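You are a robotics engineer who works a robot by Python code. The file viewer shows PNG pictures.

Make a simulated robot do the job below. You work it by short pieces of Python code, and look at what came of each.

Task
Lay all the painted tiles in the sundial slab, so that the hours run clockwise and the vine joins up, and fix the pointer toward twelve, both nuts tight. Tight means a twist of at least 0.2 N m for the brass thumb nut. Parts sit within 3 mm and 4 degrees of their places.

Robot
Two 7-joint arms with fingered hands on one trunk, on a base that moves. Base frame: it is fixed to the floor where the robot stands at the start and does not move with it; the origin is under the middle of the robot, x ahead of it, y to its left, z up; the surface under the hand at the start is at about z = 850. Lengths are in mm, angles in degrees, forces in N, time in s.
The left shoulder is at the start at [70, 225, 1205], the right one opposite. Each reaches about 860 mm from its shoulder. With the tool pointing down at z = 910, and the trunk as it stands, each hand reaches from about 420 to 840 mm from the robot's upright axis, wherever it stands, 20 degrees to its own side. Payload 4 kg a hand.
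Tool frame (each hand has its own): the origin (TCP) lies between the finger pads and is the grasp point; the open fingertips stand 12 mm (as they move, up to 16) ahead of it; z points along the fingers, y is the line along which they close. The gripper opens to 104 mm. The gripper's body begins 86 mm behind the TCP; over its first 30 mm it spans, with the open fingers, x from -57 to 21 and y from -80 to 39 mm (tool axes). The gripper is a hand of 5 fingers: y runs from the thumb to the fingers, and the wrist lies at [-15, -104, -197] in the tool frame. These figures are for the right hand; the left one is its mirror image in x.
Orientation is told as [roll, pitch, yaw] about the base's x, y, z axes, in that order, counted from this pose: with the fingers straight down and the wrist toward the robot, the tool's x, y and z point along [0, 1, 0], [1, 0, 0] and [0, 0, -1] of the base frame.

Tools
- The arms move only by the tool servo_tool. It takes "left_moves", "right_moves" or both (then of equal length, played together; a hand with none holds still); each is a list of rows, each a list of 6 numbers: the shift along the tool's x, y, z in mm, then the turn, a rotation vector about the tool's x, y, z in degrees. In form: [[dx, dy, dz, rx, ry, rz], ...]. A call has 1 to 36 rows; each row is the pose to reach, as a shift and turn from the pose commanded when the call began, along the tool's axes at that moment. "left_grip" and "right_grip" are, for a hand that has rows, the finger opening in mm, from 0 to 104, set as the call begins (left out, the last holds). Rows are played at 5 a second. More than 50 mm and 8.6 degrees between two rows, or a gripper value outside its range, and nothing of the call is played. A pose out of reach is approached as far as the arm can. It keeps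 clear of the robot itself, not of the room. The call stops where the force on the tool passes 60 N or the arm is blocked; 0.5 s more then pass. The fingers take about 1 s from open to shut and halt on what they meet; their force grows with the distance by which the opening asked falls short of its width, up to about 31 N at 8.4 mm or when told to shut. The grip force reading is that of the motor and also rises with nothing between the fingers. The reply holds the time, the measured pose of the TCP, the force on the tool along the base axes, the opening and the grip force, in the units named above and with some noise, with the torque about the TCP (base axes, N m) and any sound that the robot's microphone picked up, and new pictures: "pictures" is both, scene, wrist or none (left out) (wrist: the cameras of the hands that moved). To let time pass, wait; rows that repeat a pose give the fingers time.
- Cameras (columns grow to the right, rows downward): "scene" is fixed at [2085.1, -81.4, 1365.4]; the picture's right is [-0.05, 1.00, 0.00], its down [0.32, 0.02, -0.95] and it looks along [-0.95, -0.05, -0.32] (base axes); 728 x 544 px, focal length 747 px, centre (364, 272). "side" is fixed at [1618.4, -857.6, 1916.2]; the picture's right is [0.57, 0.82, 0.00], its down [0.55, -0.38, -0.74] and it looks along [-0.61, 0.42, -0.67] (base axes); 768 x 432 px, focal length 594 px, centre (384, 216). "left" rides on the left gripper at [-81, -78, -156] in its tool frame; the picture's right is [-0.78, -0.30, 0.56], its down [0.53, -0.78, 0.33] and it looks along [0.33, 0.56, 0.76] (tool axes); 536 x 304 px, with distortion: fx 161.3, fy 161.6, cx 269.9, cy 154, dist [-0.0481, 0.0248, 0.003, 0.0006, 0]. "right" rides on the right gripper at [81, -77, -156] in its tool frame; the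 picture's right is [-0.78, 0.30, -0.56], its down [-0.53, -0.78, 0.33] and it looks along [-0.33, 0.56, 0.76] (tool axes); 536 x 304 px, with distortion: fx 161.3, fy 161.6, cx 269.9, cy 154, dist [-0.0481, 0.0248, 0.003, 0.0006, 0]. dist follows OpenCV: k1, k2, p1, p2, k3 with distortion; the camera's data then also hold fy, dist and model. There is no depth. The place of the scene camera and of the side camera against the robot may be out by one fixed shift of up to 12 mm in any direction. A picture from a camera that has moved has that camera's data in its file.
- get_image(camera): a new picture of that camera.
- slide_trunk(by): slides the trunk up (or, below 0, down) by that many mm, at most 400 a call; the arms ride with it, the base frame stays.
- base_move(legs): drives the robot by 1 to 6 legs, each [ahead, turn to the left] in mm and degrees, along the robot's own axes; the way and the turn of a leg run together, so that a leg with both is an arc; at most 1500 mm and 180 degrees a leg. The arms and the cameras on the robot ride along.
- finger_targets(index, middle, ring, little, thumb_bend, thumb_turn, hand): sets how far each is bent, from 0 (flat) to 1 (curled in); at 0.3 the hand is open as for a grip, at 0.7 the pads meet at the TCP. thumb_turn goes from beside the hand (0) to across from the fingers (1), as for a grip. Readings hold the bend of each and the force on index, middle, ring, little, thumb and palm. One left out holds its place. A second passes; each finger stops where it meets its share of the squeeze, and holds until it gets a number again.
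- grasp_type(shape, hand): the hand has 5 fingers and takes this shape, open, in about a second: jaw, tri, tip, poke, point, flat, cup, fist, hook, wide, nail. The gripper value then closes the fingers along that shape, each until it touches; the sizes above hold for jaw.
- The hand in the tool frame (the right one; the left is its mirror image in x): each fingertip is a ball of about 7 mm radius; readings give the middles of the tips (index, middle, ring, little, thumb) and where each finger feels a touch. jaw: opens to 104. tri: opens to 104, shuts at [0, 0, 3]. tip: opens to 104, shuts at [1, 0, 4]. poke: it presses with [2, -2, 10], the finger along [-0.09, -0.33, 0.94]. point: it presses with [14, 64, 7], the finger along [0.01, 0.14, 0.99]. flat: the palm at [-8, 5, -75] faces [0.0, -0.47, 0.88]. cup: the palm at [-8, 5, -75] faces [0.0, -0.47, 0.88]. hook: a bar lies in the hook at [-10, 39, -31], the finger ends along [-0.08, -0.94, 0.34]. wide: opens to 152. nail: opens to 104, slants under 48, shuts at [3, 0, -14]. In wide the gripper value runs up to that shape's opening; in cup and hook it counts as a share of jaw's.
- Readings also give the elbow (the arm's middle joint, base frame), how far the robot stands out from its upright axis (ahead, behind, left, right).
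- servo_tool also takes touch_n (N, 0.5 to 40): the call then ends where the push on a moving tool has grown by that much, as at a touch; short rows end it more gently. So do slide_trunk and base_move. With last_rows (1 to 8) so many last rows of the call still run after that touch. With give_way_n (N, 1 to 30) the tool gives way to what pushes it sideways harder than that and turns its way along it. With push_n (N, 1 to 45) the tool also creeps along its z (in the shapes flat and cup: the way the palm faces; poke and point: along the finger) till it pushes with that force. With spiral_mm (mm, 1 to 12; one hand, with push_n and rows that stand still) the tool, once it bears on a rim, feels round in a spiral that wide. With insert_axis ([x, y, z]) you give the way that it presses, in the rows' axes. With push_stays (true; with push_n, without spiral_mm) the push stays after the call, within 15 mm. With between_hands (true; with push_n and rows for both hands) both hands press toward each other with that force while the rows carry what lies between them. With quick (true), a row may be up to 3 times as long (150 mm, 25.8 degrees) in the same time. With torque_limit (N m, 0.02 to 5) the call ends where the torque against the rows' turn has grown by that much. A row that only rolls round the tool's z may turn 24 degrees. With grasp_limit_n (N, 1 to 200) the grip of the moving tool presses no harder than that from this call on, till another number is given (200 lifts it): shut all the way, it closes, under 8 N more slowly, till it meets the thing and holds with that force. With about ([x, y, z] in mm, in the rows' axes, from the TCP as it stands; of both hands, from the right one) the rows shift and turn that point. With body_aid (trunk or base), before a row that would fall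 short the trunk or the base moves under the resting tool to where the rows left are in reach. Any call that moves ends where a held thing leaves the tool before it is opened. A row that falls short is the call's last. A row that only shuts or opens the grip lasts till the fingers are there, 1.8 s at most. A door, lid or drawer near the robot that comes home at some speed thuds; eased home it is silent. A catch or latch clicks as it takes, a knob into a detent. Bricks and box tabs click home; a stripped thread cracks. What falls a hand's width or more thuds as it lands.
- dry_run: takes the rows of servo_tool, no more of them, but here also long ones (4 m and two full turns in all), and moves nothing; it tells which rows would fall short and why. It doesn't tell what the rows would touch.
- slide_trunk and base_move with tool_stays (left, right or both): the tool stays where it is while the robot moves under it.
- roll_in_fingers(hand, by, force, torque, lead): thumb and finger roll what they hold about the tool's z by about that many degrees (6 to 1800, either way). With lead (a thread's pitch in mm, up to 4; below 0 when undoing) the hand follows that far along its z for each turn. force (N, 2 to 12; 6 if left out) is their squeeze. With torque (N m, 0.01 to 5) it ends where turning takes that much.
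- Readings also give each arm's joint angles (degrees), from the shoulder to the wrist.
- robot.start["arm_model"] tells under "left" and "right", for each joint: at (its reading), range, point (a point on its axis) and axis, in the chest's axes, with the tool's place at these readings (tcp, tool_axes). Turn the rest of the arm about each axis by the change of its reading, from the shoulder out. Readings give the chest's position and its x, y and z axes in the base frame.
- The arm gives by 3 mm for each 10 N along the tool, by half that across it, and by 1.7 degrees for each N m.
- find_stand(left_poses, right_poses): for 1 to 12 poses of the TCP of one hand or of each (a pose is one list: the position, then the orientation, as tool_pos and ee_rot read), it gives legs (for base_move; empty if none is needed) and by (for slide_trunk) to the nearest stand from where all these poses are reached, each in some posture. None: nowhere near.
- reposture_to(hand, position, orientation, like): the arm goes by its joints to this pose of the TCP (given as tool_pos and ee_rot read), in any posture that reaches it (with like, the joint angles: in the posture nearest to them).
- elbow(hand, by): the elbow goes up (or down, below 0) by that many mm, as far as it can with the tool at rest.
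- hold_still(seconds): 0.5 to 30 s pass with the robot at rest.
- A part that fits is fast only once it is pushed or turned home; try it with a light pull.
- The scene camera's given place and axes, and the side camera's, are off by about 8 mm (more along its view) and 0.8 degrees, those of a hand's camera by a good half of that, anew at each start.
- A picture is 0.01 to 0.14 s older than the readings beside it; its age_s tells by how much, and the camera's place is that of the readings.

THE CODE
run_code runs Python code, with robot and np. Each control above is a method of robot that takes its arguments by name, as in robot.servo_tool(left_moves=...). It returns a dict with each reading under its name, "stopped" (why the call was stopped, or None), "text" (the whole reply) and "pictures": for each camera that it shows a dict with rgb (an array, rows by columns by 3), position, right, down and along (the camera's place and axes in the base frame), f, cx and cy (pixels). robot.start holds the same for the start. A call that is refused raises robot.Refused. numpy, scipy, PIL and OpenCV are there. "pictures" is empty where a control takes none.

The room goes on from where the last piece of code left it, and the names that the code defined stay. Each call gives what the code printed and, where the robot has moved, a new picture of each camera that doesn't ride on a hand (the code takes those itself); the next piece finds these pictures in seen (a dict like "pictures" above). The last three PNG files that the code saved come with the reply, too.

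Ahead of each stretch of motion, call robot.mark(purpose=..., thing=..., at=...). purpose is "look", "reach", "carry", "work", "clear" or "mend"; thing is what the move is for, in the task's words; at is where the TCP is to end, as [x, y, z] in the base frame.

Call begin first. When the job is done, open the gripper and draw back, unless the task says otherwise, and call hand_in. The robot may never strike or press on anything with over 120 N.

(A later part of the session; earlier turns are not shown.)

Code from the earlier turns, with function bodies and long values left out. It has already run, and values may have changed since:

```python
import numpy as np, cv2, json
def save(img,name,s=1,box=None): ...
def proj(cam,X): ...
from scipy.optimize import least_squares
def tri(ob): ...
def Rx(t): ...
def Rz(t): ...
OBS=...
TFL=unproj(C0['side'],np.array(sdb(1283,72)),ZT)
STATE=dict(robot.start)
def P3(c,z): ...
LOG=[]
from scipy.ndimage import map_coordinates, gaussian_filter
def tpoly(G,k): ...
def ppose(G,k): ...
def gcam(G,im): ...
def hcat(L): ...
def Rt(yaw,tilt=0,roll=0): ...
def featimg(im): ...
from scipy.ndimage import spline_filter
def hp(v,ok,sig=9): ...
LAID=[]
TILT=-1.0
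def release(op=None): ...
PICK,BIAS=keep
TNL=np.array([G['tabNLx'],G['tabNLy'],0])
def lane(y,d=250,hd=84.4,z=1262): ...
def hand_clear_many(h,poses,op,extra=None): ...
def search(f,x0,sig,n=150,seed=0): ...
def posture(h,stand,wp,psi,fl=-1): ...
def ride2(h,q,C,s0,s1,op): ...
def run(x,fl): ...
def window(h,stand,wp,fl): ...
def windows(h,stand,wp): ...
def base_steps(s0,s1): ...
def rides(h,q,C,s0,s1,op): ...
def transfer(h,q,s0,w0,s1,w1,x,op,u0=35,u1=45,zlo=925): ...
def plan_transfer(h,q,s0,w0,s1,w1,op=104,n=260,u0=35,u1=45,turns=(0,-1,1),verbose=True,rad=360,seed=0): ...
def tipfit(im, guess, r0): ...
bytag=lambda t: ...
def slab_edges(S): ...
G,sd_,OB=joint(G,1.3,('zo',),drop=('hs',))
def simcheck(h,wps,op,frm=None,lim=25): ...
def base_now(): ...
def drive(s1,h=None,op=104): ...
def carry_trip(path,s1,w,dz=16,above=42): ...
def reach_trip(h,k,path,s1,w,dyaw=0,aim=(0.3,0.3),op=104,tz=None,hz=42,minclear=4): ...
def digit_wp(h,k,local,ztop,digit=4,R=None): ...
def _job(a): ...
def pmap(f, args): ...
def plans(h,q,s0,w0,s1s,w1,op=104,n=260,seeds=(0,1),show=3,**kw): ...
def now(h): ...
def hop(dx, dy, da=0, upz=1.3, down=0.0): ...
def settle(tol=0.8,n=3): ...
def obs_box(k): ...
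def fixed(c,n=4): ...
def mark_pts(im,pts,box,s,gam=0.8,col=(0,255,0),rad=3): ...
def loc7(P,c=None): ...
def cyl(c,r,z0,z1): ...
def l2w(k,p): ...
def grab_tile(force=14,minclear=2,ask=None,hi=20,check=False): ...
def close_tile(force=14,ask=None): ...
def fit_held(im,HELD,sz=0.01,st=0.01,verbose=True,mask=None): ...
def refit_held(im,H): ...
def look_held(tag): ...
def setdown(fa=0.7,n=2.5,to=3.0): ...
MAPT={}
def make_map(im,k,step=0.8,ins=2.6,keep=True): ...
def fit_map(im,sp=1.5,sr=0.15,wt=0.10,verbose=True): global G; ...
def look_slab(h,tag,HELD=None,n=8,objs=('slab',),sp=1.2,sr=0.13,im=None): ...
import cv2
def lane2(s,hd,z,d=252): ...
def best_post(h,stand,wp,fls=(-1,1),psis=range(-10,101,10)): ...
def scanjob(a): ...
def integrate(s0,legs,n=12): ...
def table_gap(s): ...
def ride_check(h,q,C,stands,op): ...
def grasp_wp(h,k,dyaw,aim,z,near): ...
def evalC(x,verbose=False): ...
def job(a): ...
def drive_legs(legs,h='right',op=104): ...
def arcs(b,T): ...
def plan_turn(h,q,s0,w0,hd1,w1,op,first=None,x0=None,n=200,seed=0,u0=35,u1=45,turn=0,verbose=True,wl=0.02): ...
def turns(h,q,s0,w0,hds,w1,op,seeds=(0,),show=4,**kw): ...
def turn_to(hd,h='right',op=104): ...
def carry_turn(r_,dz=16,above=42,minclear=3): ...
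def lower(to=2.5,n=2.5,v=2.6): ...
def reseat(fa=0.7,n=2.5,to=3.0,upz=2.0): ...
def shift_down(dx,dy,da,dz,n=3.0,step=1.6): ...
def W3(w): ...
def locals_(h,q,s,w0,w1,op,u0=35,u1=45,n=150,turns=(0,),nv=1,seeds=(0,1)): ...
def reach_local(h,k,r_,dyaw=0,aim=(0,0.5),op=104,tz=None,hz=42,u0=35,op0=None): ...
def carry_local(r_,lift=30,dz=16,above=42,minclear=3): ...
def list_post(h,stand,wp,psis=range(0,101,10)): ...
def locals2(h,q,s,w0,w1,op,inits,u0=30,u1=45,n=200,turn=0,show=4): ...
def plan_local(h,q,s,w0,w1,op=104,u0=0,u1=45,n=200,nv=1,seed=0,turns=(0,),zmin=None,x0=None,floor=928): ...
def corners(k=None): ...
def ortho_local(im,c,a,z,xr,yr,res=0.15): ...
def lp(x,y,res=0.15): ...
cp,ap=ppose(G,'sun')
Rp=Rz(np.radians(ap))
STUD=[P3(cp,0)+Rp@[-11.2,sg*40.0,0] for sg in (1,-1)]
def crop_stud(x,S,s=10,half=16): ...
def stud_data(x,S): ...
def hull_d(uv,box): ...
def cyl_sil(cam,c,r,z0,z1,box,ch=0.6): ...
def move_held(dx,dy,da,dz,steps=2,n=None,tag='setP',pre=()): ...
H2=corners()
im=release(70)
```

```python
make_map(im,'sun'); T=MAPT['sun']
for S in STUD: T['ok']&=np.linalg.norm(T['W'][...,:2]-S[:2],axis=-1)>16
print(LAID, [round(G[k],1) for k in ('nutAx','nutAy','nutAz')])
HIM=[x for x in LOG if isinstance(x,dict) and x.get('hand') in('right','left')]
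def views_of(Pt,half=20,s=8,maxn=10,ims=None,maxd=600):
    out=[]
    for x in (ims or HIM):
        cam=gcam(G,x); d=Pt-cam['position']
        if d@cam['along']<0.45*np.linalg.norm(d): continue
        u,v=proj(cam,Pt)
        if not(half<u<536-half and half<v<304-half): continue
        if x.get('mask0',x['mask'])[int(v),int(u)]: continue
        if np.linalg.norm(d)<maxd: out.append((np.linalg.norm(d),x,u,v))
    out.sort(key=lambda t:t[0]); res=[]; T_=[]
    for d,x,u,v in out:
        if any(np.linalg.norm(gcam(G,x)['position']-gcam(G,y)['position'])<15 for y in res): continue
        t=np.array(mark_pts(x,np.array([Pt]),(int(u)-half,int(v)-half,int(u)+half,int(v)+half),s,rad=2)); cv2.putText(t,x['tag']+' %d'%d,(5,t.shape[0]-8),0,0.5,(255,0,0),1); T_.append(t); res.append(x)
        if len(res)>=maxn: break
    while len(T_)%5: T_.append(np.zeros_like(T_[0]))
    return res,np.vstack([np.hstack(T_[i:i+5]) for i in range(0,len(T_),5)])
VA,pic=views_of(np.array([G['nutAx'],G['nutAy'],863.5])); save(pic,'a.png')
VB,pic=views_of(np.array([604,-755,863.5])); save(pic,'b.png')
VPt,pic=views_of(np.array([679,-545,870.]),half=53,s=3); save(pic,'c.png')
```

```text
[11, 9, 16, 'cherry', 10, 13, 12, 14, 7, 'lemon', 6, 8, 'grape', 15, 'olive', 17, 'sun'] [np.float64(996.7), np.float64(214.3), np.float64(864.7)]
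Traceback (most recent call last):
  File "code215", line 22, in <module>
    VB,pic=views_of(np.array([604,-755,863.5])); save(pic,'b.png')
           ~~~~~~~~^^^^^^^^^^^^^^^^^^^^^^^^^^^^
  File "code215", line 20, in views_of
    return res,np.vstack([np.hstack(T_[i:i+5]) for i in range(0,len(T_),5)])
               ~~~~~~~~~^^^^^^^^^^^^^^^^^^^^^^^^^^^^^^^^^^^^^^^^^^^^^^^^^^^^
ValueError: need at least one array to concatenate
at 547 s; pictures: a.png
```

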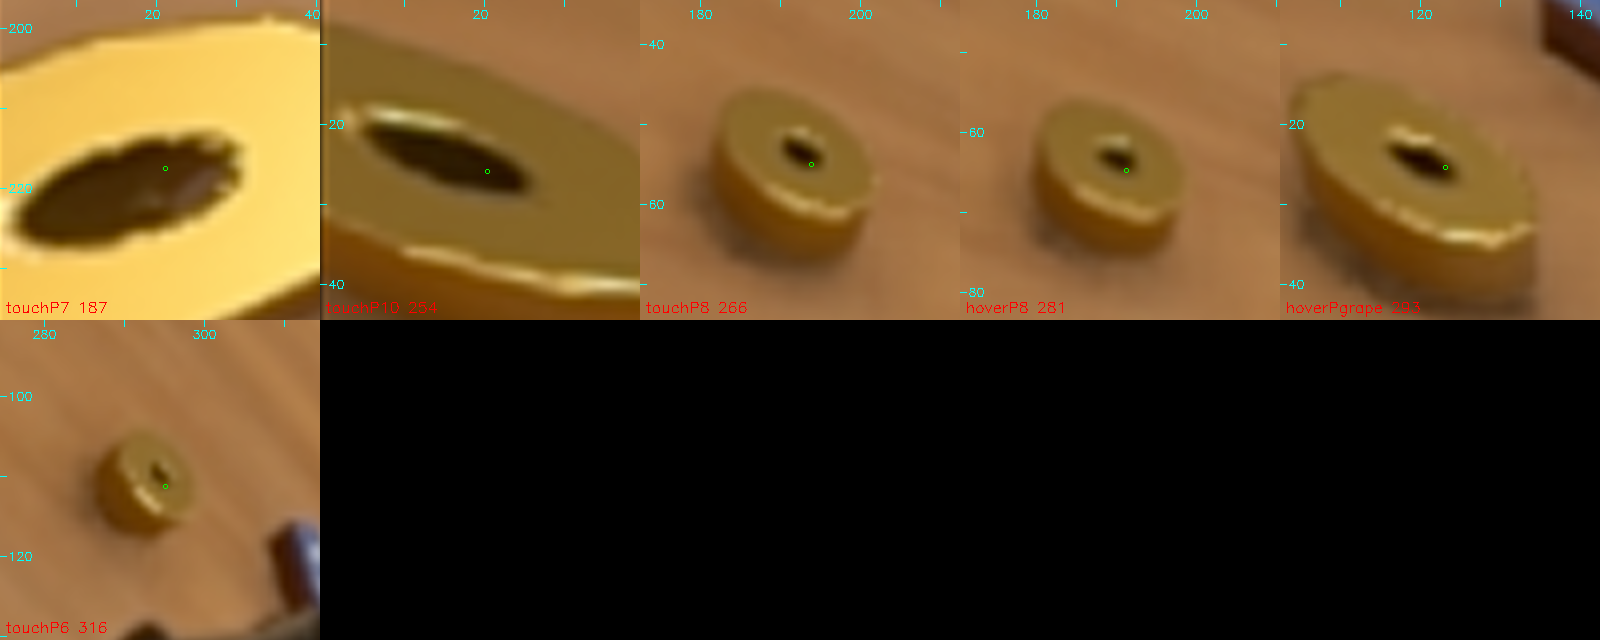

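```python
tg={x['tag']:x for x in HIM}
obs=[('touchP8',(192.7,53.5)),('hoverP8',(190.2,63.5)),('hoverPgrape',(120.3,24.7)),('touchP6',(294.3,109.5))]
print(tri([(gcam(G,tg[t]),np.array(uv)) for t,uv in obs]))
VPt,pic=views_of(np.array([679,-545,870.]),half=53,s=3); save(pic,'c.png'); print([x['tag'] for x in VPt])
sc=fixed('scene'); sd=fixed('side')
u,v=proj(gcam(G,sd),np.array([604,-755,863.5])); u2,v2=proj(gcam(G,sc),np.array([604,-755,863.5])); print(u,v,u2,v2)
save(hcat([mark_pts(sd,np.array([[604,-755,865.5]]),(int(u)-45,int(v)-45,int(u)+45,int(v)+45),8),mark_pts(sd,np.array([[681,-572,851.5],[674,-478,943.5]]),(230,220,320,310),8)]),'b.png')
```

```text
(array([998.19448618, 216.30261713, 863.76800102]), [array([-0.5,  0. ]), array([-0.5, -0.1]), array([-0.3, -0.7]), array([0.3, 0.5])])
['hover14', 'closedlemon', 'hoverlemon']
172.0376261989964 288.34786291096157 88.69538150458561 255.46054953782053
at 547 s; pictures: c.png, b.png
```

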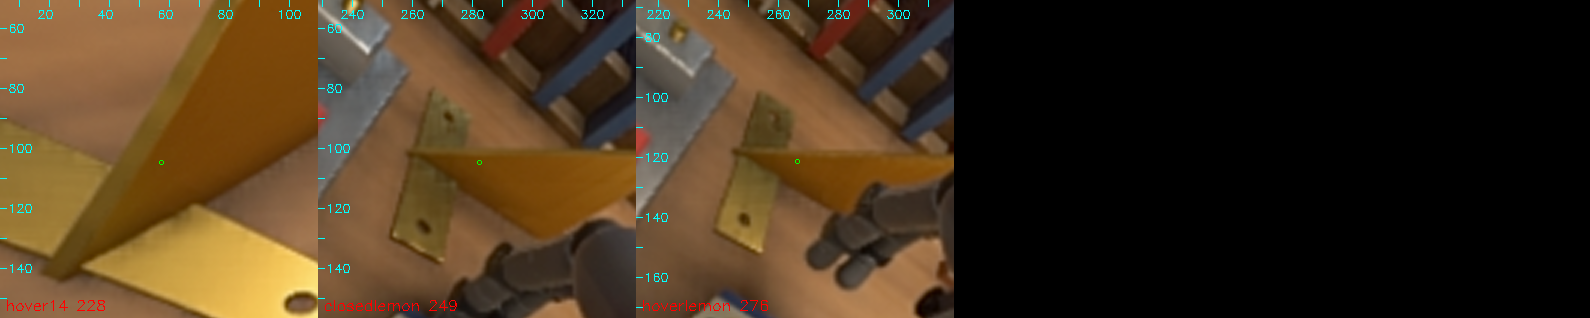

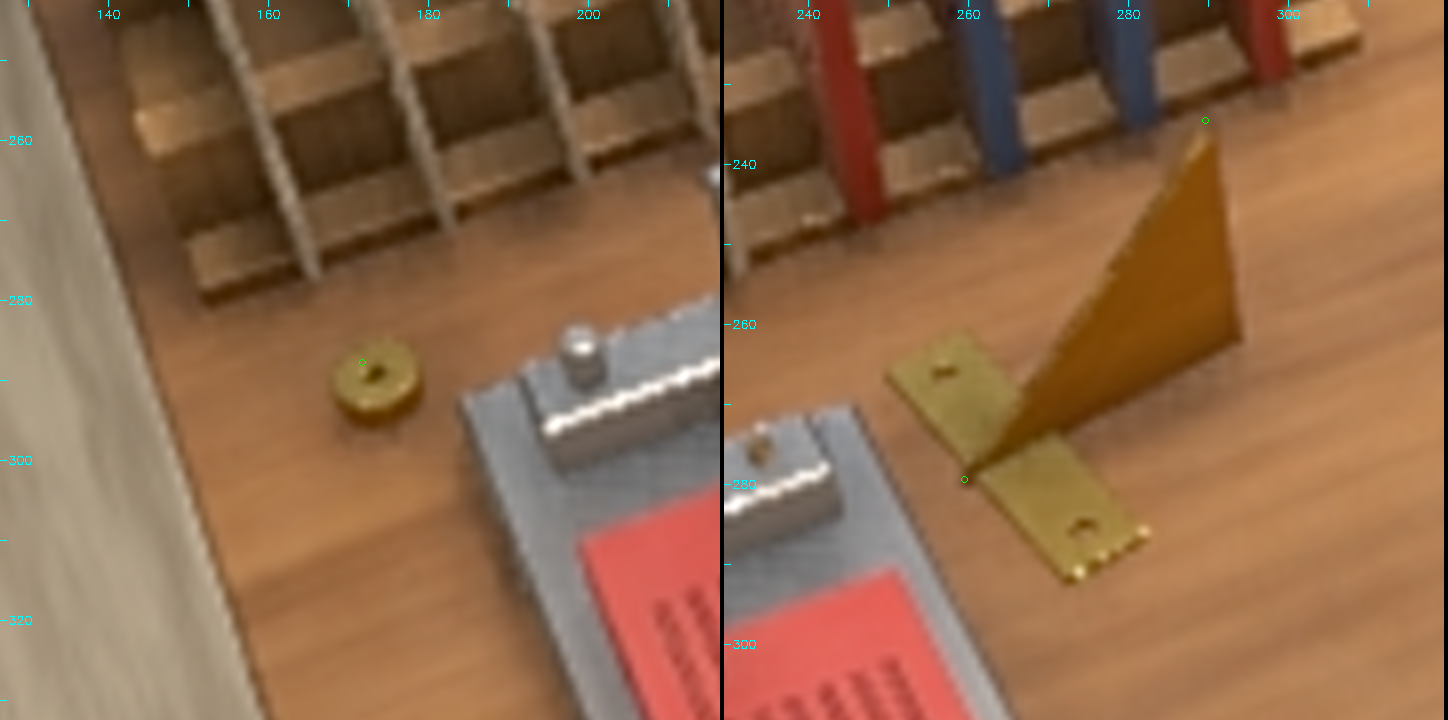

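```python
P0=np.array([[681,-572,851.5]])
save(mark_pts(tg['hover14'],P0,(0,0,200,190),6),'a.png')
save(mark_pts(tg['closedlemon'],P0,(240,70,420,150),9),'b.png')
save(mark_pts(tg['hoverlemon'],P0,(225,85,385,165),9),'c.png')
```

```text
at 547 s; pictures: a.png, b.png, c.png
```

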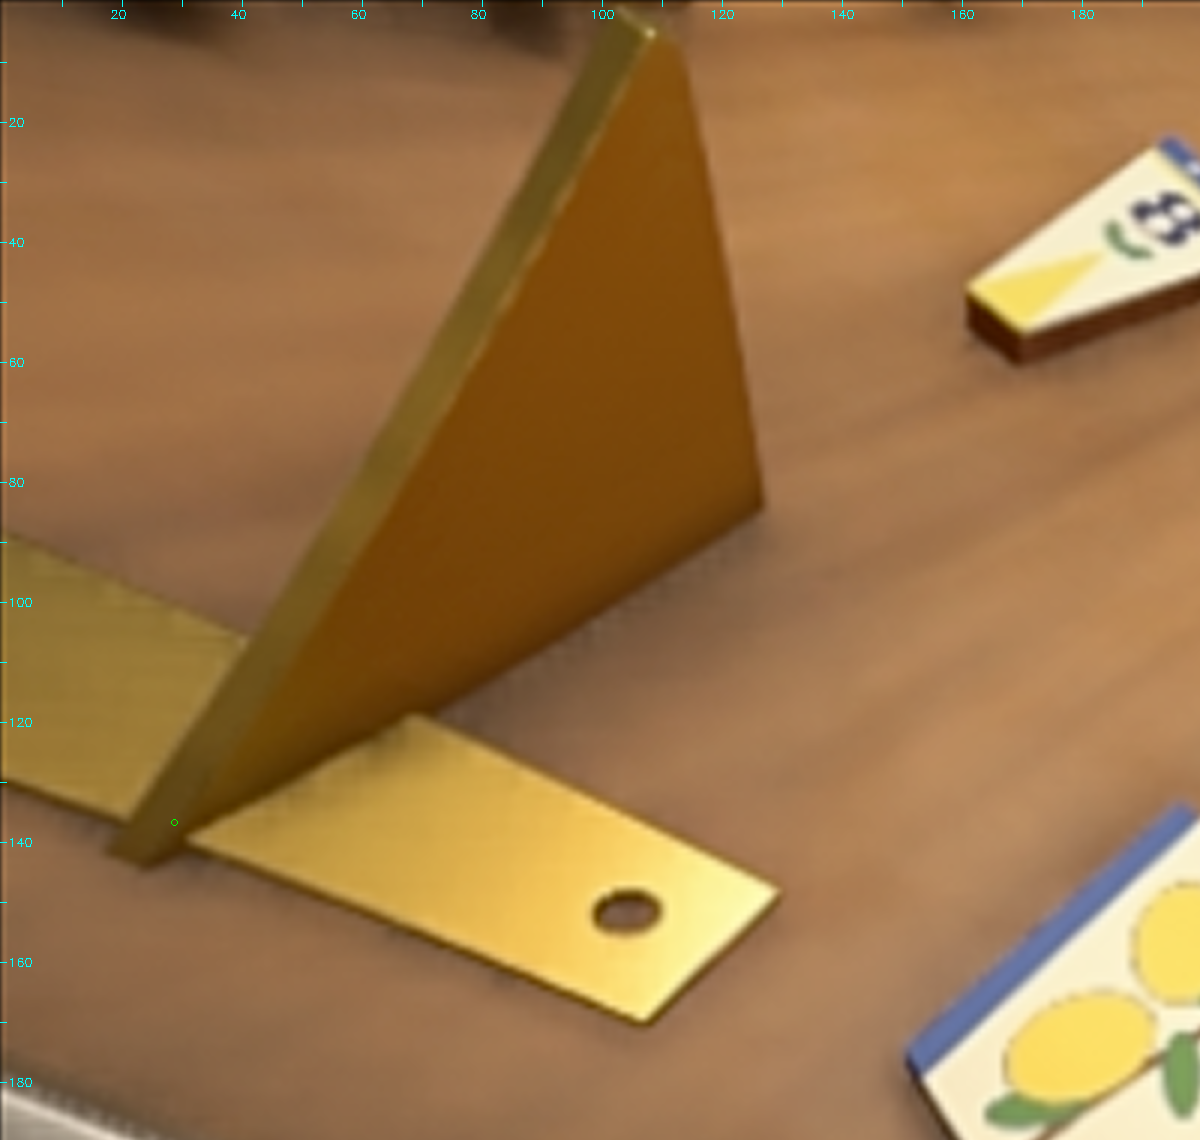

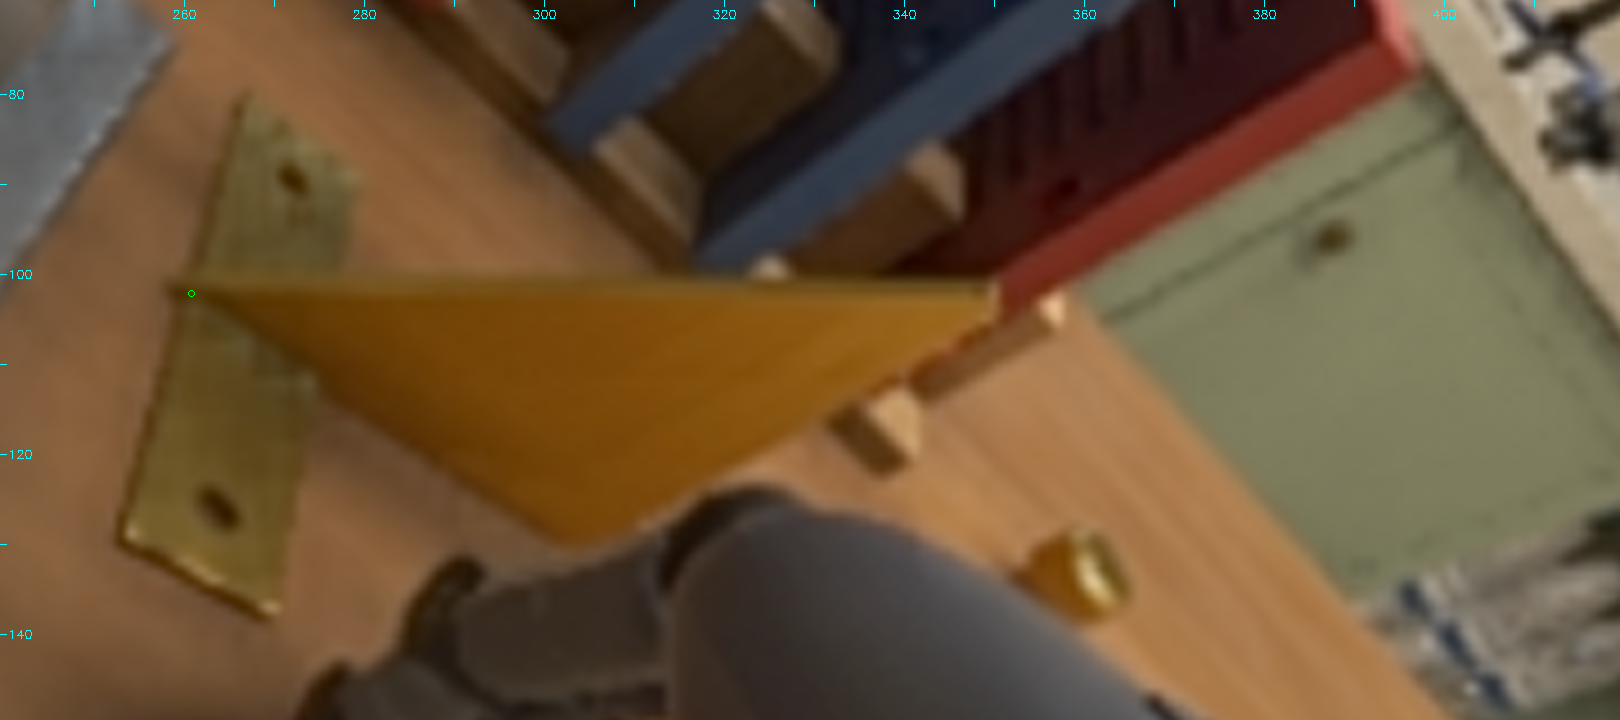

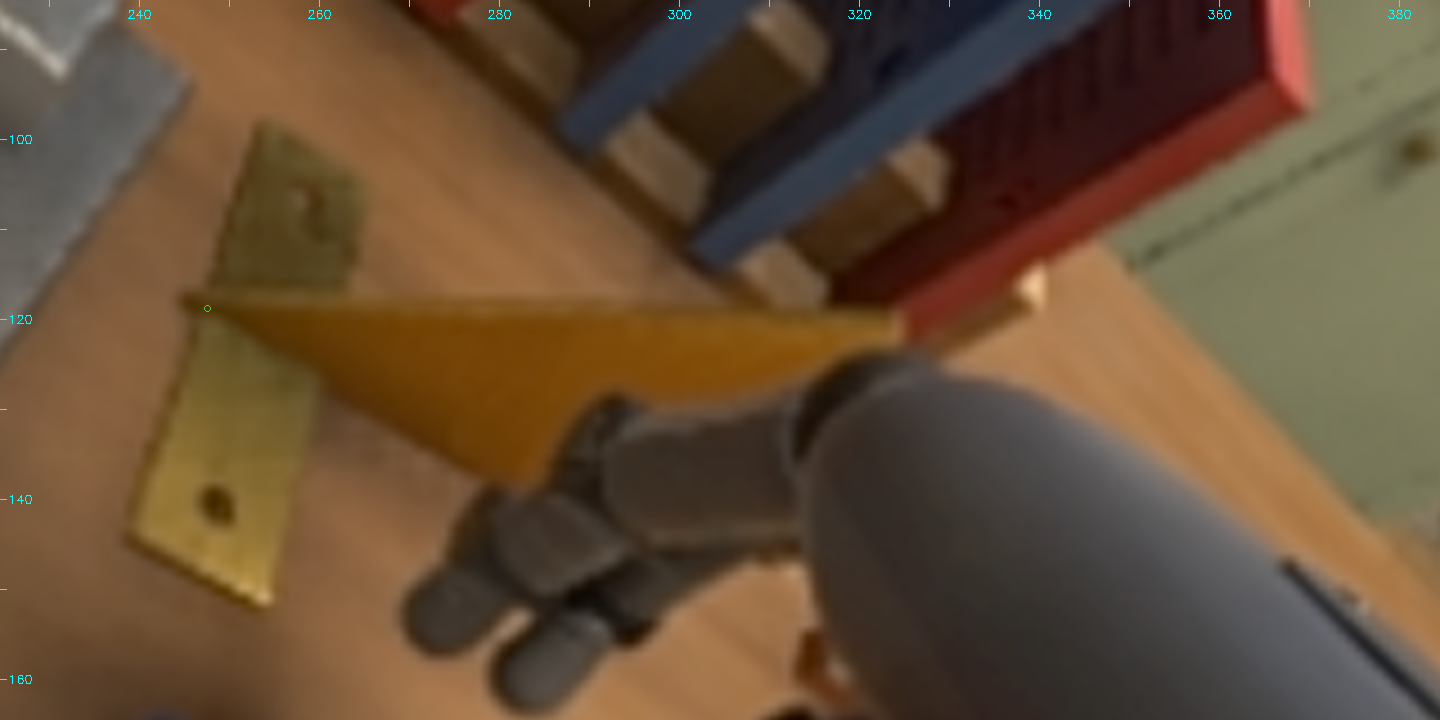

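```python
PM=dict(x=679.,y=-557.,a=94.,hb=40.,hl=52.,xb=-14.,xf=14.,t=3.,xh=-18.,xt=80.,hf=92.,tf=3.5,z=851.5)
def ptr_pts(m):
    t2=m['tf']/2
    return dict(holeN=(0,-m['hb'],m['t']),holeP=(0,m['hb'],m['t']),bN=(m['xb'],-m['hl'],m['t']),fN=(m['xf'],-m['hl'],m['t']),bP=(m['xb'],m['hl'],m['t']),fP=(m['xf'],m['hl'],m['t']),
      heel=(m['xh'],0,0),heelP=(m['xh'],t2,0),heelN=(m['xh'],-t2,0),apex=(m['xt'],0,m['hf']),apexN=(m['xt'],-t2,m['hf']),toeN=(m['xt'],-t2,0),jfN=(m['xf'],-t2,m['t']),jbN=(m['xb'],-t2,m['t']))
def ptr_w(m,v): return np.array([m['x'],m['y'],m['z']])+Rz(np.radians(m['a']))@np.array(v,float)
PO={'hover14':dict(heelP=(17.3,141.5),heelN=(23.8,144.5),bN=(107,169.8),fN=(129.6,148.5),holeN=(104.2,151.3),toeN=(127,84.3),apexN=(111.5,2.5),jfN=(68.5,118.7),jbN=(31,139.3)),
 'closedlemon':dict(holeN=(263.8,126),holeP=(271.8,89.4),bN=(252.8,129.2),fN=(270.5,137.8),bP=(266.8,79.6),fP=(280,89),heel=(258,101.8),apex=(350.8,101.7),toeN=(303,131)),
 'hoverlemon':dict(holeN=(248.5,140.6),holeP=(258.6,107.2),bN=(238.7,144),fN=(254.8,151.6),bP=(253.7,97.5),fP=(265.4,104.4),heel=(244.5,118),apex=(325.2,120)),
 'side':dict(holeN=(274.4,285.3),holeP=(257,266),apex=(290.2,234.8),toeN=(294,262),heel=(259.5,280))}
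tg['side']=sd; keys=[k for k in PM if k not in('z',)]
def res(x):
    m=dict(PM); m.update(zip(keys,x)); P_=ptr_pts(m); out=[]; sh=x[len(keys):].reshape(-1,3)
    for i,(t,o) in enumerate(PO.items()):
        cam=gcam(G,tg[t])
        for n,uv in o.items(): out+=list((np.array(proj(cam,ptr_w(m,P_[n])+sh[i]))-uv)/(0.9 if t=='hover14' else 0.45))
    return np.r_[out,(sh/[2,2,0.8]).ravel(),(m['t']-2.5)/1.0]
s_=least_squares(res,np.r_[[PM[k] for k in keys],np.zeros(12)],loss='soft_l1'); PM.update(zip(keys,s_.x)); sdv=np.sqrt(np.diag(np.linalg.inv(s_.jac.T@s_.jac)))
print({k:(round(float(PM[k]),2),round(float(e),2)) for k,e in zip(keys,sdv)},np.round(s_.x[len(keys):],1),np.sqrt(np.mean(s_.fun**2)))
for k_,v in OBS.items(): print(k_,np.round(np.array(v[0] if isinstance(v,(tuple,list)) else v).shape) if False else type(v).__name__,end='; ')
```

```text
{'x': (681.05, 1.22), 'y': (-559.18, 1.31), 'a': (94.88, 0.26), 'hb': (39.57, 0.45), 'hl': (53.13, 0.4), 'xb': (-13.64, 0.49), 'xf': (13.6, 0.57), 't': (2.62, 0.57), 'xh': (-17.5, 0.55), 'xt': (78.5, 0.68), 'hf': (88.23, 0.62), 'tf': (4.02, 0.63)} [ 0.7 -1.1  0.2 -0.8 -0.  -1.2  0.6 -0.8 -0.  -0.5  3.6  0.2] 0.783145186688265
card ndarray; cardfoot ndarray; rack ndarray; racktab ndarray; rackfoot ndarray; press ndarray; plate ndarray; manif ndarray; rod1 ndarray; rod2 ndarray; gauge ndarray; cap ndarray; knob1 ndarray; knob2 ndarray; sp1 ndarray; sp2 ndarray; tray ndarray; blue ndarray; ptr ndarray; stud1 ndarray; stud2 ndarray; def obs_box(k):
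    A=OBS[k]; o=[]
    for i in range(3):
        c=np.zeros(3); c[i]=1
        o.append((round(linprog(c,A[:,:3],-A[:,3],bounds=(None,None)).fun),round(-linprog(-c,A[:,:3],-A[:,3],bounds=(None,None)).fun)))
    return o

at 547 s; pictures: none, as the robot has not moved
```

```python
HIM=[x for x in LOG if isinstance(x,dict) and x.get('hand') in('right','left')]
order={x['tag']:i for i,x in enumerate(HIM)}
slabims=[x for x in HIM if x['tag'].startswith(('rel','hoverP','hoverQ')) and 'maskh' in x]
def flush(k):
    m=MAPT[k]; W=m['W']; c,a=ppose(G,k); Rw=Rz(np.radians(a)); L=(W-P3(c,880.2))@Rw
    i0=max(i for t,i in order.items() if t in (f'rel{k}',f'rel{k}b')); V=[]
    for x in slabims:
        if order[x['tag']]<i0: continue
        cam=gcam(G,x); q=np.round(proj(cam,W)).astype(int); ok=m['ok']&(q[...,0]>5)&(q[...,0]<530)&(q[...,1]>5)&(q[...,1]<298)&((W-cam['position'])@cam['along']>60)
        ok&=cv2.dilate(x['maskh'].astype(np.uint8),np.ones((3,3),np.uint8))[np.clip(q[...,1],0,303),np.clip(q[...,0],0,535)]==0
        if ok.sum()>0.6*m['ok'].sum() and not any(np.linalg.norm(cam['position']-v[0]['position'])<25 for v in V):
            f=featimg(x); V.append((cam,[spline_filter(f[...,c_],3,mode='nearest') for c_ in range(3)],ok,x['tag']))
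    if len(V)<2: return k,len(V),None
    def samp(v,x):
        Wz=W.copy(); Wz[...,2]+=x[0]+x[1]*L[...,0]/50+x[2]*L[...,1]/50; uv=proj(v[0],Wz)
        return np.stack([map_coordinates(v[1][i],[uv[...,1],uv[...,0]],order=3,prefilter=False,mode='nearest') for i in range(3)],-1)
    def res(x):
        S=[samp(v,x) for v in V]; out=[]
        for i in range(1,len(V)):
            ok=V[0][2]&V[i][2]; a_=hp(S[0],ok)[ok].ravel(); b_=hp(S[i],ok)[ok].ravel(); out.append(0.1*(a_/a_.std()-b_/b_.std()))
        return np.concatenate(out+[x/5])
    s=least_squares(res,np.zeros(3),jac=lambda v:np.stack([(res(v+d)-res(v-d))/0.2 for d in 0.1*np.eye(3)],1),max_nfev=8)
    pl=tpoly(G,k); zc=s.x[0]+s.x[1]*pl[:,0]/50+s.x[2]*pl[:,1]/50; base=max(np.linalg.norm(v[0]['position']-V[0][0]['position']) for v in V)
    return k,len(V),'dz %.2f corners %.1f..%.1f base %.0f'%(s.x[0],zc.min(),zc.max(),base)
for r in pmap(flush,[k for k in LAID if k in MAPT and k!='sun']): print(r)
print([k for k in LAID if k not in MAPT])
```

```text
(11, 5, 'dz 1.28 corners 1.2..1.5 base 186')
(9, 5, 'dz -0.22 corners -0.4..0.2 base 165')
(16, 3, 'dz 0.66 corners 0.3..1.2 base 106')
('cherry', 5, 'dz 1.03 corners 0.5..1.6 base 292')
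(10, 5, 'dz -0.26 corners -1.0..0.2 base 165')
(13, 3, 'dz 0.08 corners -0.2..0.3 base 161')
(12, 3, 'dz 0.10 corners 0.0..0.2 base 166')
(14, 3, 'dz 0.28 corners 0.2..0.4 base 161')
(7, 3, 'dz -0.18 corners -0.4..0.2 base 91')
('lemon', 4, 'dz 0.57 corners 0.3..0.8 base 95')
(6, 6, 'dz 0.04 corners -0.1..0.3 base 207')
(8, 5, 'dz 0.12 corners -0.1..0.3 base 129')
('grape', 2, 'dz 0.38 corners -0.1..0.7 base 81')
(15, 2, 'dz 2.11 corners 1.3..2.8 base 61')
('olive', 3, 'dz 0.30 corners -0.1..0.6 base 222')
(17, 1, None)
[]
at 547 s; pictures: none, as the robot has not moved
```

```python
for k_ in OBS: print(k_,obs_box(k_),end='; ')
print()
GP=np.array([33,0,26.])
w_ptr=(ptr_w(PM,GP),PM['a']-90,TILT); print(w_ptr)
PP=dict(PM); Smid=(STUD[0]+STUD[1])/2+Rp@[-0.25,0.1,0]; PP.update(x=Smid[0],y=Smid[1],z=880.2,a=ap)
w_pp=(ptr_w(PP,GP),PP['a']-90,TILT); print(w_pp)
NUTB=np.array([609,-755,863.8]); NUTA=np.array([998.2,216.3,863.8])
def sc_(b): return '   --   ' if b[1] is None else '%3d/%+d/%3d'%(b[0],b[1],b[2])
z=1325
print('left pointer pick')
for y in (-750,-650,-550,-450,-350): print(y,[sc_(best_post('left',lane(y,hd,z),w_ptr)) for hd in (-96,-60,-30,-5.6,20)], np.round(table_gap(lane(y,0,z))))
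for yaw in (0,45,84,120):
    print('right nutB yaw',yaw,hand_clear_many('right',[(NUTB-[0,0,2],Rt(yaw,TILT))],36))
    for y in (-750,-650,-550,-450): print(y,[sc_(best_post('right',lane(y,hd,z),(NUTB-[0,0,2],yaw,TILT))) for hd in (-60,-30,-5.6,20,50)])
print('left pointer place')
for y in (0,100,200,300,400,500): print(y,[sc_(best_post('left',lane(y,hd,z),w_pp)) for hd in (-120,-96,-70,-40,-5.6,20)], np.round(table_gap(lane(y,0,z))))
print(hand_clear_many('left',[(w_ptr[0],Rt(w_ptr[1],TILT))],30))
```

```text
card [(652, 1089), (-266, -50), (852, 1120)]; cardfoot [(652, 1089), (-266, -35), (850, 858)]; rack [(370, 590), (-761, -392), (850, 995)]; racktab [(455, 522), (-560, -398), (850, 1021)]; rackfoot [(380, 587), (-776, -367), (850, 895)]; press [(628, 931), (-766, -592), (850, 872)]; plate [(728, 913), (-752, -614), (850, 898)]; manif [(647, 685), (-732, -605), (850, 905)]; rod1 [(740, 750), (-679, -669), (850, 1027)]; rod2 [(888, 898), (-694, -684), (850, 1027)]; gauge [(581, 633), (-176, -124), (850, 884)]; cap [(567, 593), (-334, -308), (850, 874)]; knob1 [(1018, 1063), (-548, -503), (850, 874)]; knob2 [(1103, 1151), (-555, -507), (850, 878)]; sp1 [(1012, 1033), (-621, -599), (850, 881)]; sp2 [(1088, 1110), (-625, -603), (850, 884)]; tray [(932, 1198), (-484, -283), (850, 877)]; blue [(991, 1180), (-803, -666), (850, 883)]; ptr [(673, 684), (-572, -477), (853, 944)]; stud1 [(759, 765), (198, 204), (850, 896)]; stud2 [(680, 686), (180, 186), (850, 895)]; 
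(array([ 678.23832336, -526.29889774,  877.5       ]), np.float64(4.883729113035699), -1.0)
(array([730.2821278 , 160.62740656, 906.2       ]), np.float64(-167.06677234454884), -1.0)
left pointer pick
-750 ['-83/-1/-10', '-76/-1/-10', '-70/-1/-10', '-65/-1/-10', '-60/-1/-10'] [ 0. 26.]
-650 ['-59/-1/100', '-62/-1/100', '-63/-1/100', '-63/-1/-10', '-56/-1/-10'] [ 0. 48.]
-550 ['-40/-1/100', '-50/-1/100', '-57/-1/100', '-62/-1/100', '-52/-1/-10'] [  0. 143.]
-450 ['  0/-1/100', '-17/-1/100', '-38/-1/100', '-55/-1/100', '-41/-1/-10'] [  0. 242.]
-350 ['  4/-1/ 80', '   --   ', '   --   ', '   --   ', '   --   '] [  0. 342.]
right nutB yaw 0 (np.float64(-26.72278789444681), 'rack')
-750 ['-23/-1/100', '-28/-1/100', '-33/-1/100', '-38/-1/100', '-43/-1/100']
-650 [' -4/-1/100', '-12/-1/100', '-17/-1/100', '-23/-1/100', '-30/-1/100']
-550 ['  5/-1/100', ' -2/-1/100', ' -8/-1/100', '-15/-1/100', '-23/-1/100']
-450 ['  7/-1/100', '  0/-1/100', ' -7/-1/100', '-14/-1/100', '-22/-1/100']
right nutB yaw 45 (np.float64(-11.333776481567384), 'manif')
-750 ['-20/-1/100', '-27/-1/100', '-32/-1/100', '-38/-1/100', '-44/-1/100']
-650 [' -9/-1/100', '-16/-1/100', '-22/-1/100', '-29/-1/100', '-37/-1/100']
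-550 [' -5/-1/100', '-13/-1/100', '-20/-1/100', '-27/-1/100', '-37/-1/100']
-450 ['-10/-1/100', '-19/-1/100', '-27/-1/100', '-38/-1/100', '   --   ']
right nutB yaw 84 (np.float64(-11.242523013944037), 'manif')
-750 ['-33/-1/100', '-40/-1/100', '-46/-1/100', '-52/-1/100', '-60/-1/100']
-650 ['-26/-1/100', '-34/-1/100', '-41/-1/100', '-48/-1/100', '-59/-1/100']
-550 ['-25/-1/100', '-35/-1/100', '-44/-1/100', '-58/-1/100', '   --   ']
-450 ['-41/-1/100', '   --   ', '   --   ', '   --   ', '   --   ']
right nutB yaw 120 (np.float64(-6.15058472011583), 'manif')
-750 ['-49/-1/100', '-56/-1/100', '-62/-1/100', '-68/-1/100', '   --   ']
-650 ['-43/-1/100', '-52/-1/100', '-60/-1/100', '   --   ', '   --   ']
-550 ['-44/-1/100', '-59/-1/100', '   --   ', '   --   ', '   --   ']
-450 ['   --   ', '   --   ', '   --   ', '   --   ', '   --   ']
left pointer place
0 ['-44/-1/-10', '-39/-1/-10', '-34/-1/-10', '-29/-1/-10', '-31/-1/-10', '-31/-1/  0'] [  0. 311.]
100 ['-35/-1/-10', '-31/-1/-10', '-34/-1/-10', '-30/-1/-10', '-24/-1/  0', '-20/-1/  0'] [  0. 211.]
200 ['-32/-1/  0', '-24/-1/  0', '-17/-1/  0', '-11/-1/  0', ' -6/-1/  0', ' -3/+1/  0'] [  0. 112.]
300 ['   --   ', '   --   ', '  5/-1/-10', ' 11/-1/-10', ' 19/-1/-10', ' 25/+1/-10'] [ 0. 27.]
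400 ['   --   ', '  2/-1/-10', '  6/-1/-10', ' 12/-1/-10', ' 19/-1/  0', ' 25/+1/  0'] [ 0. 34.]
500 [' 14/-1/ 50', ' 16/-1/ 20', ' 19/-1/-10', ' 24/-1/-10', ' 30/-1/ 50', ' 35/-1/ 50'] [ 96. 125.]
(np.float64(-4.694533072073682), 'ptr')
at 547 s; pictures: none, as the robot has not moved
```

```python
print(lane(-120,84,1330),TNL,TFL)
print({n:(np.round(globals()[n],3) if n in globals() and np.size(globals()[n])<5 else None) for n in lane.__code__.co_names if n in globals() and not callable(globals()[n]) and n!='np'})
```

```text
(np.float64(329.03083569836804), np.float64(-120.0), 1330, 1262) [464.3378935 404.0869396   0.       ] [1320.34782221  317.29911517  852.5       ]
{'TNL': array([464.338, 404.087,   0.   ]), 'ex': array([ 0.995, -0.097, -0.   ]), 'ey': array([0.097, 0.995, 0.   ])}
at 547 s; pictures: none, as the robot has not moved
```

```python
LN=lambda y,hd,z=1325,d=255:lane(y,d,hd,z)
print('left pointer pick')
for y in (-750,-650,-550,-450,-350): print(y,[sc_(best_post('left',LN(y,hd),w_ptr)) for hd in (-96,-60,-30,-5.6,20)], np.round(table_gap(LN(y,0))))
for h_,yaws in (('right',(45,84,120)),('left',(-90,-60,0,45,84))):
  for yaw in yaws:
    print(h_,'nutB yaw',yaw,hand_clear_many(h_,[(NUTB-[0,0,2],Rt(yaw,TILT))],36))
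    for y in (-950,-850,-750,-650,-550): print(y,[sc_(best_post(h_,LN(y,hd),(NUTB-[0,0,2],yaw,TILT))) for hd in (-96,-60,-30,-5.6,20,50)])
print('left pointer place')
for y in (0,100,200,300,400,500): print(y,[sc_(best_post('left',LN(y,hd),w_pp)) for hd in (-120,-96,-70,-40,-5.6,20)], np.round(table_gap(LN(y,0))))
def box_pts(k):
    (x0,x1),(y0,y1),(z0,z1)=obs_box(k); return np.array([[x,y,z1] for x in (x0,x1) for y in (y0,y1)],float)
pts=np.vstack([box_pts('manif'),box_pts('rack'),[NUTB]])
save(mark_pts(sd,pts,(120,170,280,330),7),'a.png'); save(mark_pts(sc,pts,(20,160,200,310),7),'b.png')
```

```text
left pointer pick
-750 ['-13/-1/ 10', ' 18/-1/ 20', ' 18/-1/ 60', ' 18/-1/ 60', ' 18/-1/ 80'] [255. 281.]
-650 [' -9/-1/ 10', ' 18/-1/ 30', ' 18/-1/ 70', ' 18/-1/ 70', ' 18/-1/ 70'] [255. 281.]
-550 ['  0/-1/ 20', '  3/-1/ 40', ' 18/-1/ 50', ' 18/-1/ 60', ' 18/-1/ 90'] [255. 304.]
-450 ['  8/-1/ 20', ' 18/-1/ 70', ' 18/-1/ 70', ' 18/-1/ 70', ' -4/-1/100'] [255. 354.]
-350 [' 17/-1/ 40', ' 18/-1/ 60', ' 18/-1/ 90', ' 18/-1/100', '   --   '] [255. 423.]
right nutB yaw 45 (np.float64(-11.333776481567384), 'manif')
-950 ['   --   ', '   --   ', '   --   ', '  9/-1/100', ' 42/-1/ 70', ' 42/-1/ 70']
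-850 ['   --   ', '   --   ', '-13/-1/100', ' 39/-1/100', ' 42/-1/ 90', ' 42/-1/ 70']
-750 ['   --   ', '   --   ', ' 15/-1/100', ' 42/-1/100', ' 42/-1/ 80', ' -2/-1/ 50']
-650 ['   --   ', '   --   ', ' 37/-1/100', ' 42/-1/100', ' 42/-1/ 70', ' 42/-1/ 20']
-550 ['   --   ', '   --   ', ' 42/-1/ 80', ' 42/-1/ 80', ' 42/-1/ 70', ' 42/+1/  0']
right nutB yaw 84 (np.float64(-11.242523013944037), 'manif')
-950 ['   --   ', '   --   ', '   --   ', ' -9/-1/100', ' 45/-1/ 70', ' 45/-1/ 60']
-850 ['   --   ', '   --   ', '   --   ', ' 33/-1/100', ' 45/-1/ 70', ' 45/-1/ 60']
-750 ['   --   ', '   --   ', ' -9/-1/100', ' 45/-1/ 70', ' 45/-1/ 70', ' -7/-1/-10']
-650 ['   --   ', '   --   ', ' 18/-1/100', ' 45/-1/ 70', ' 45/-1/ 60', ' 45/+1/ 30']
-550 ['   --   ', '   --   ', ' 34/-1/100', ' 45/-1/ 70', ' 45/-1/ 60', ' 45/+1/-10']
right nutB yaw 120 (np.float64(-6.15058472011583), 'manif')
-950 ['   --   ', '   --   ', '   --   ', '   --   ', ' 45/-1/ 80', ' 45/-1/ 70']
-850 ['   --   ', '   --   ', '   --   ', '   --   ', ' 45/-1/ 80', ' 45/-1/ 70']
-750 ['   --   ', '   --   ', '   --   ', ' 37/-1/100', ' 45/-1/ 70', ' 45/-1/ 60']
-650 ['   --   ', '   --   ', '   --   ', ' 45/-1/ 80', ' 45/-1/ 70', ' 45/+1/ 40']
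-550 ['   --   ', '   --   ', '   --   ', ' 45/-1/ 80', ' 45/-1/ 70', ' 45/+1/ 20']
left nutB yaw -90 (np.float64(7.695486213100708), 'manif')
-950 ['-12/+1/ 20', ' 22/+1/  0', ' 22/-1/ 60', ' 22/-1/ 70', ' 22/-1/ 70', '   --   ']
-850 [' -6/+1/ 20', ' 22/+1/-10', ' 22/-1/ 60', ' 22/-1/ 60', ' 22/-1/ 80', '   --   ']
-750 ['  0/-1/ 20', ' 22/+1/ 20', ' 22/-1/ 60', ' 22/-1/ 70', ' 17/-1/100', '   --   ']
-650 ['  8/-1/ 30', ' 22/-1/ 50', ' 22/-1/ 50', ' 22/-1/ 90', ' -9/-1/100', '   --   ']
-550 [' 22/+1/ 10', ' 22/-1/ 60', ' 22/-1/ 50', ' 22/-1/ 90', '   --   ', '   --   ']
left nutB yaw -60 (np.float64(-12.532994648086515), 'rack')
-950 ['-18/-1/ 10', ' 22/+1/  0', ' 22/-1/ 50', ' 22/-1/100', ' 22/-1/ 80', '   --   ']
-850 ['-14/-1/ 10', ' 22/-1/ 20', ' 22/-1/ 50', ' 22/-1/ 70', ' 22/-1/ 60', '   --   ']
-750 [' -3/+1/ 20', ' 22/-1/ 30', ' 22/-1/ 70', ' 22/-1/ 50', ' 22/-1/ 70', '   --   ']
-650 ['  2/-1/ 30', ' 22/-1/ 50', ' 22/-1/ 80', ' 22/-1/ 50', '  9/-1/100', '   --   ']
-550 [' 22/-1/ 10', ' 22/-1/ 60', ' 22/-1/100', ' 22/-1/ 60', '-22/-1/100', '   --   ']
left nutB yaw 0 (np.float64(-29.092115341846124), 'rack')
-950 ['-18/-1/ 10', ' 20/+1/-10', ' 22/-1/ 50', ' 22/-1/ 60', ' 22/-1/ 50', '  0/-1/100']
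-850 ['-14/-1/ 10', ' 22/-1/ 20', ' 22/-1/ 70', ' 22/-1/ 60', ' 22/-1/ 60', '-12/-1/100']
-750 [' -4/-1/ 30', ' 22/-1/ 50', ' 22/-1/ 70', ' 22/-1/ 80', ' 22/-1/100', '-32/-1/100']
-650 ['  1/-1/-10', ' 22/-1/ 60', ' 22/-1/ 70', ' 22/-1/ 80', ' -2/-1/100', '   --   ']
-550 ['  5/-1/ 30', ' 22/-1/ 60', ' 22/-1/ 50', ' 15/-1/100', '-43/-1/100', '   --   ']
left nutB yaw 45 (np.float64(-19.579027716542782), 'rack')
-950 ['-13/-1/ 10', ' 14/-1/ 30', ' 23/-1/ 70', ' 23/-1/ 60', ' 23/-1/ 80', '-25/-1/100']
-850 [' -4/-1/ 30', ' 15/+1/ 40', ' 23/-1/ 80', ' 23/-1/ 50', ' 23/-1/100', '   --   ']
-750 [' 23/-1/-10', ' 23/+1/ 70', ' 23/+1/ 60', ' 23/-1/ 80', ' -1/-1/100', '   --   ']
-650 [' 23/+1/ 20', ' 23/+1/ 70', ' 23/-1/ 80', ' 20/-1/100', '   --   ', '   --   ']
-550 ['-10/-1/-10', ' 23/+1/ 60', ' 23/-1/ 50', '-22/-1/100', '   --   ', '   --   ']
left nutB yaw 84 (np.float64(-7.610316801655699), 'rack')
-950 [' -1/-1/ 20', ' 45/+1/ 30', ' 45/+1/ 60', ' 42/+1/ 60', ' 21/-1/100', '   --   ']
-850 ['  6/+1/ 30', ' 45/+1/ 50', ' 40/+1/ 60', ' 41/+1/ 60', ' -2/-1/100', '   --   ']
-750 [' 45/+1/  0', ' 45/+1/ 60', ' 41/+1/ 60', ' 26/+1/ 80', '   --   ', '   --   ']
-650 [' 45/+1/ 30', ' 44/+1/ 60', ' 41/+1/ 60', ' -5/-1/100', '   --   ', '   --   ']
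-550 [' -2/-1/ 50', ' 45/+1/ 60', ' 23/+1/ 80', '   --   ', '   --   ', '   --   ']
left pointer place
0 ['   --   ', '  9/+1/ 30', ' 45/+1/  0', ' 45/-1/ 60', ' 35/+1/ 50', '   --   '] [255. 437.]
100 ['-10/+1/ 20', ' 18/+1/ 30', ' 45/+1/ 20', ' 45/-1/ 60', ' 27/-1/ 60', '   --   '] [255. 366.]
200 ['  0/-1/ 20', ' 45/+1/-10', ' 45/+1/ 40', ' 45/-1/ 70', '   --   ', '   --   '] [255. 311.]
300 ['  6/-1/ 30', ' 45/+1/  0', ' 45/-1/ 60', ' 45/-1/ 70', '   --   ', '   --   '] [255. 283.]
400 [' 19/+1/ 30', ' 45/+1/ 20', ' 45/-1/ 70', ' 45/-1/ 80', '   --   ', '   --   '] [255. 281.]
500 [' 45/+1/-10', ' 45/+1/ 50', ' 45/-1/ 80', '   --   ', '   --   ', '   --   '] [265. 297.]
at 547 s; pictures: a.png, b.png
```

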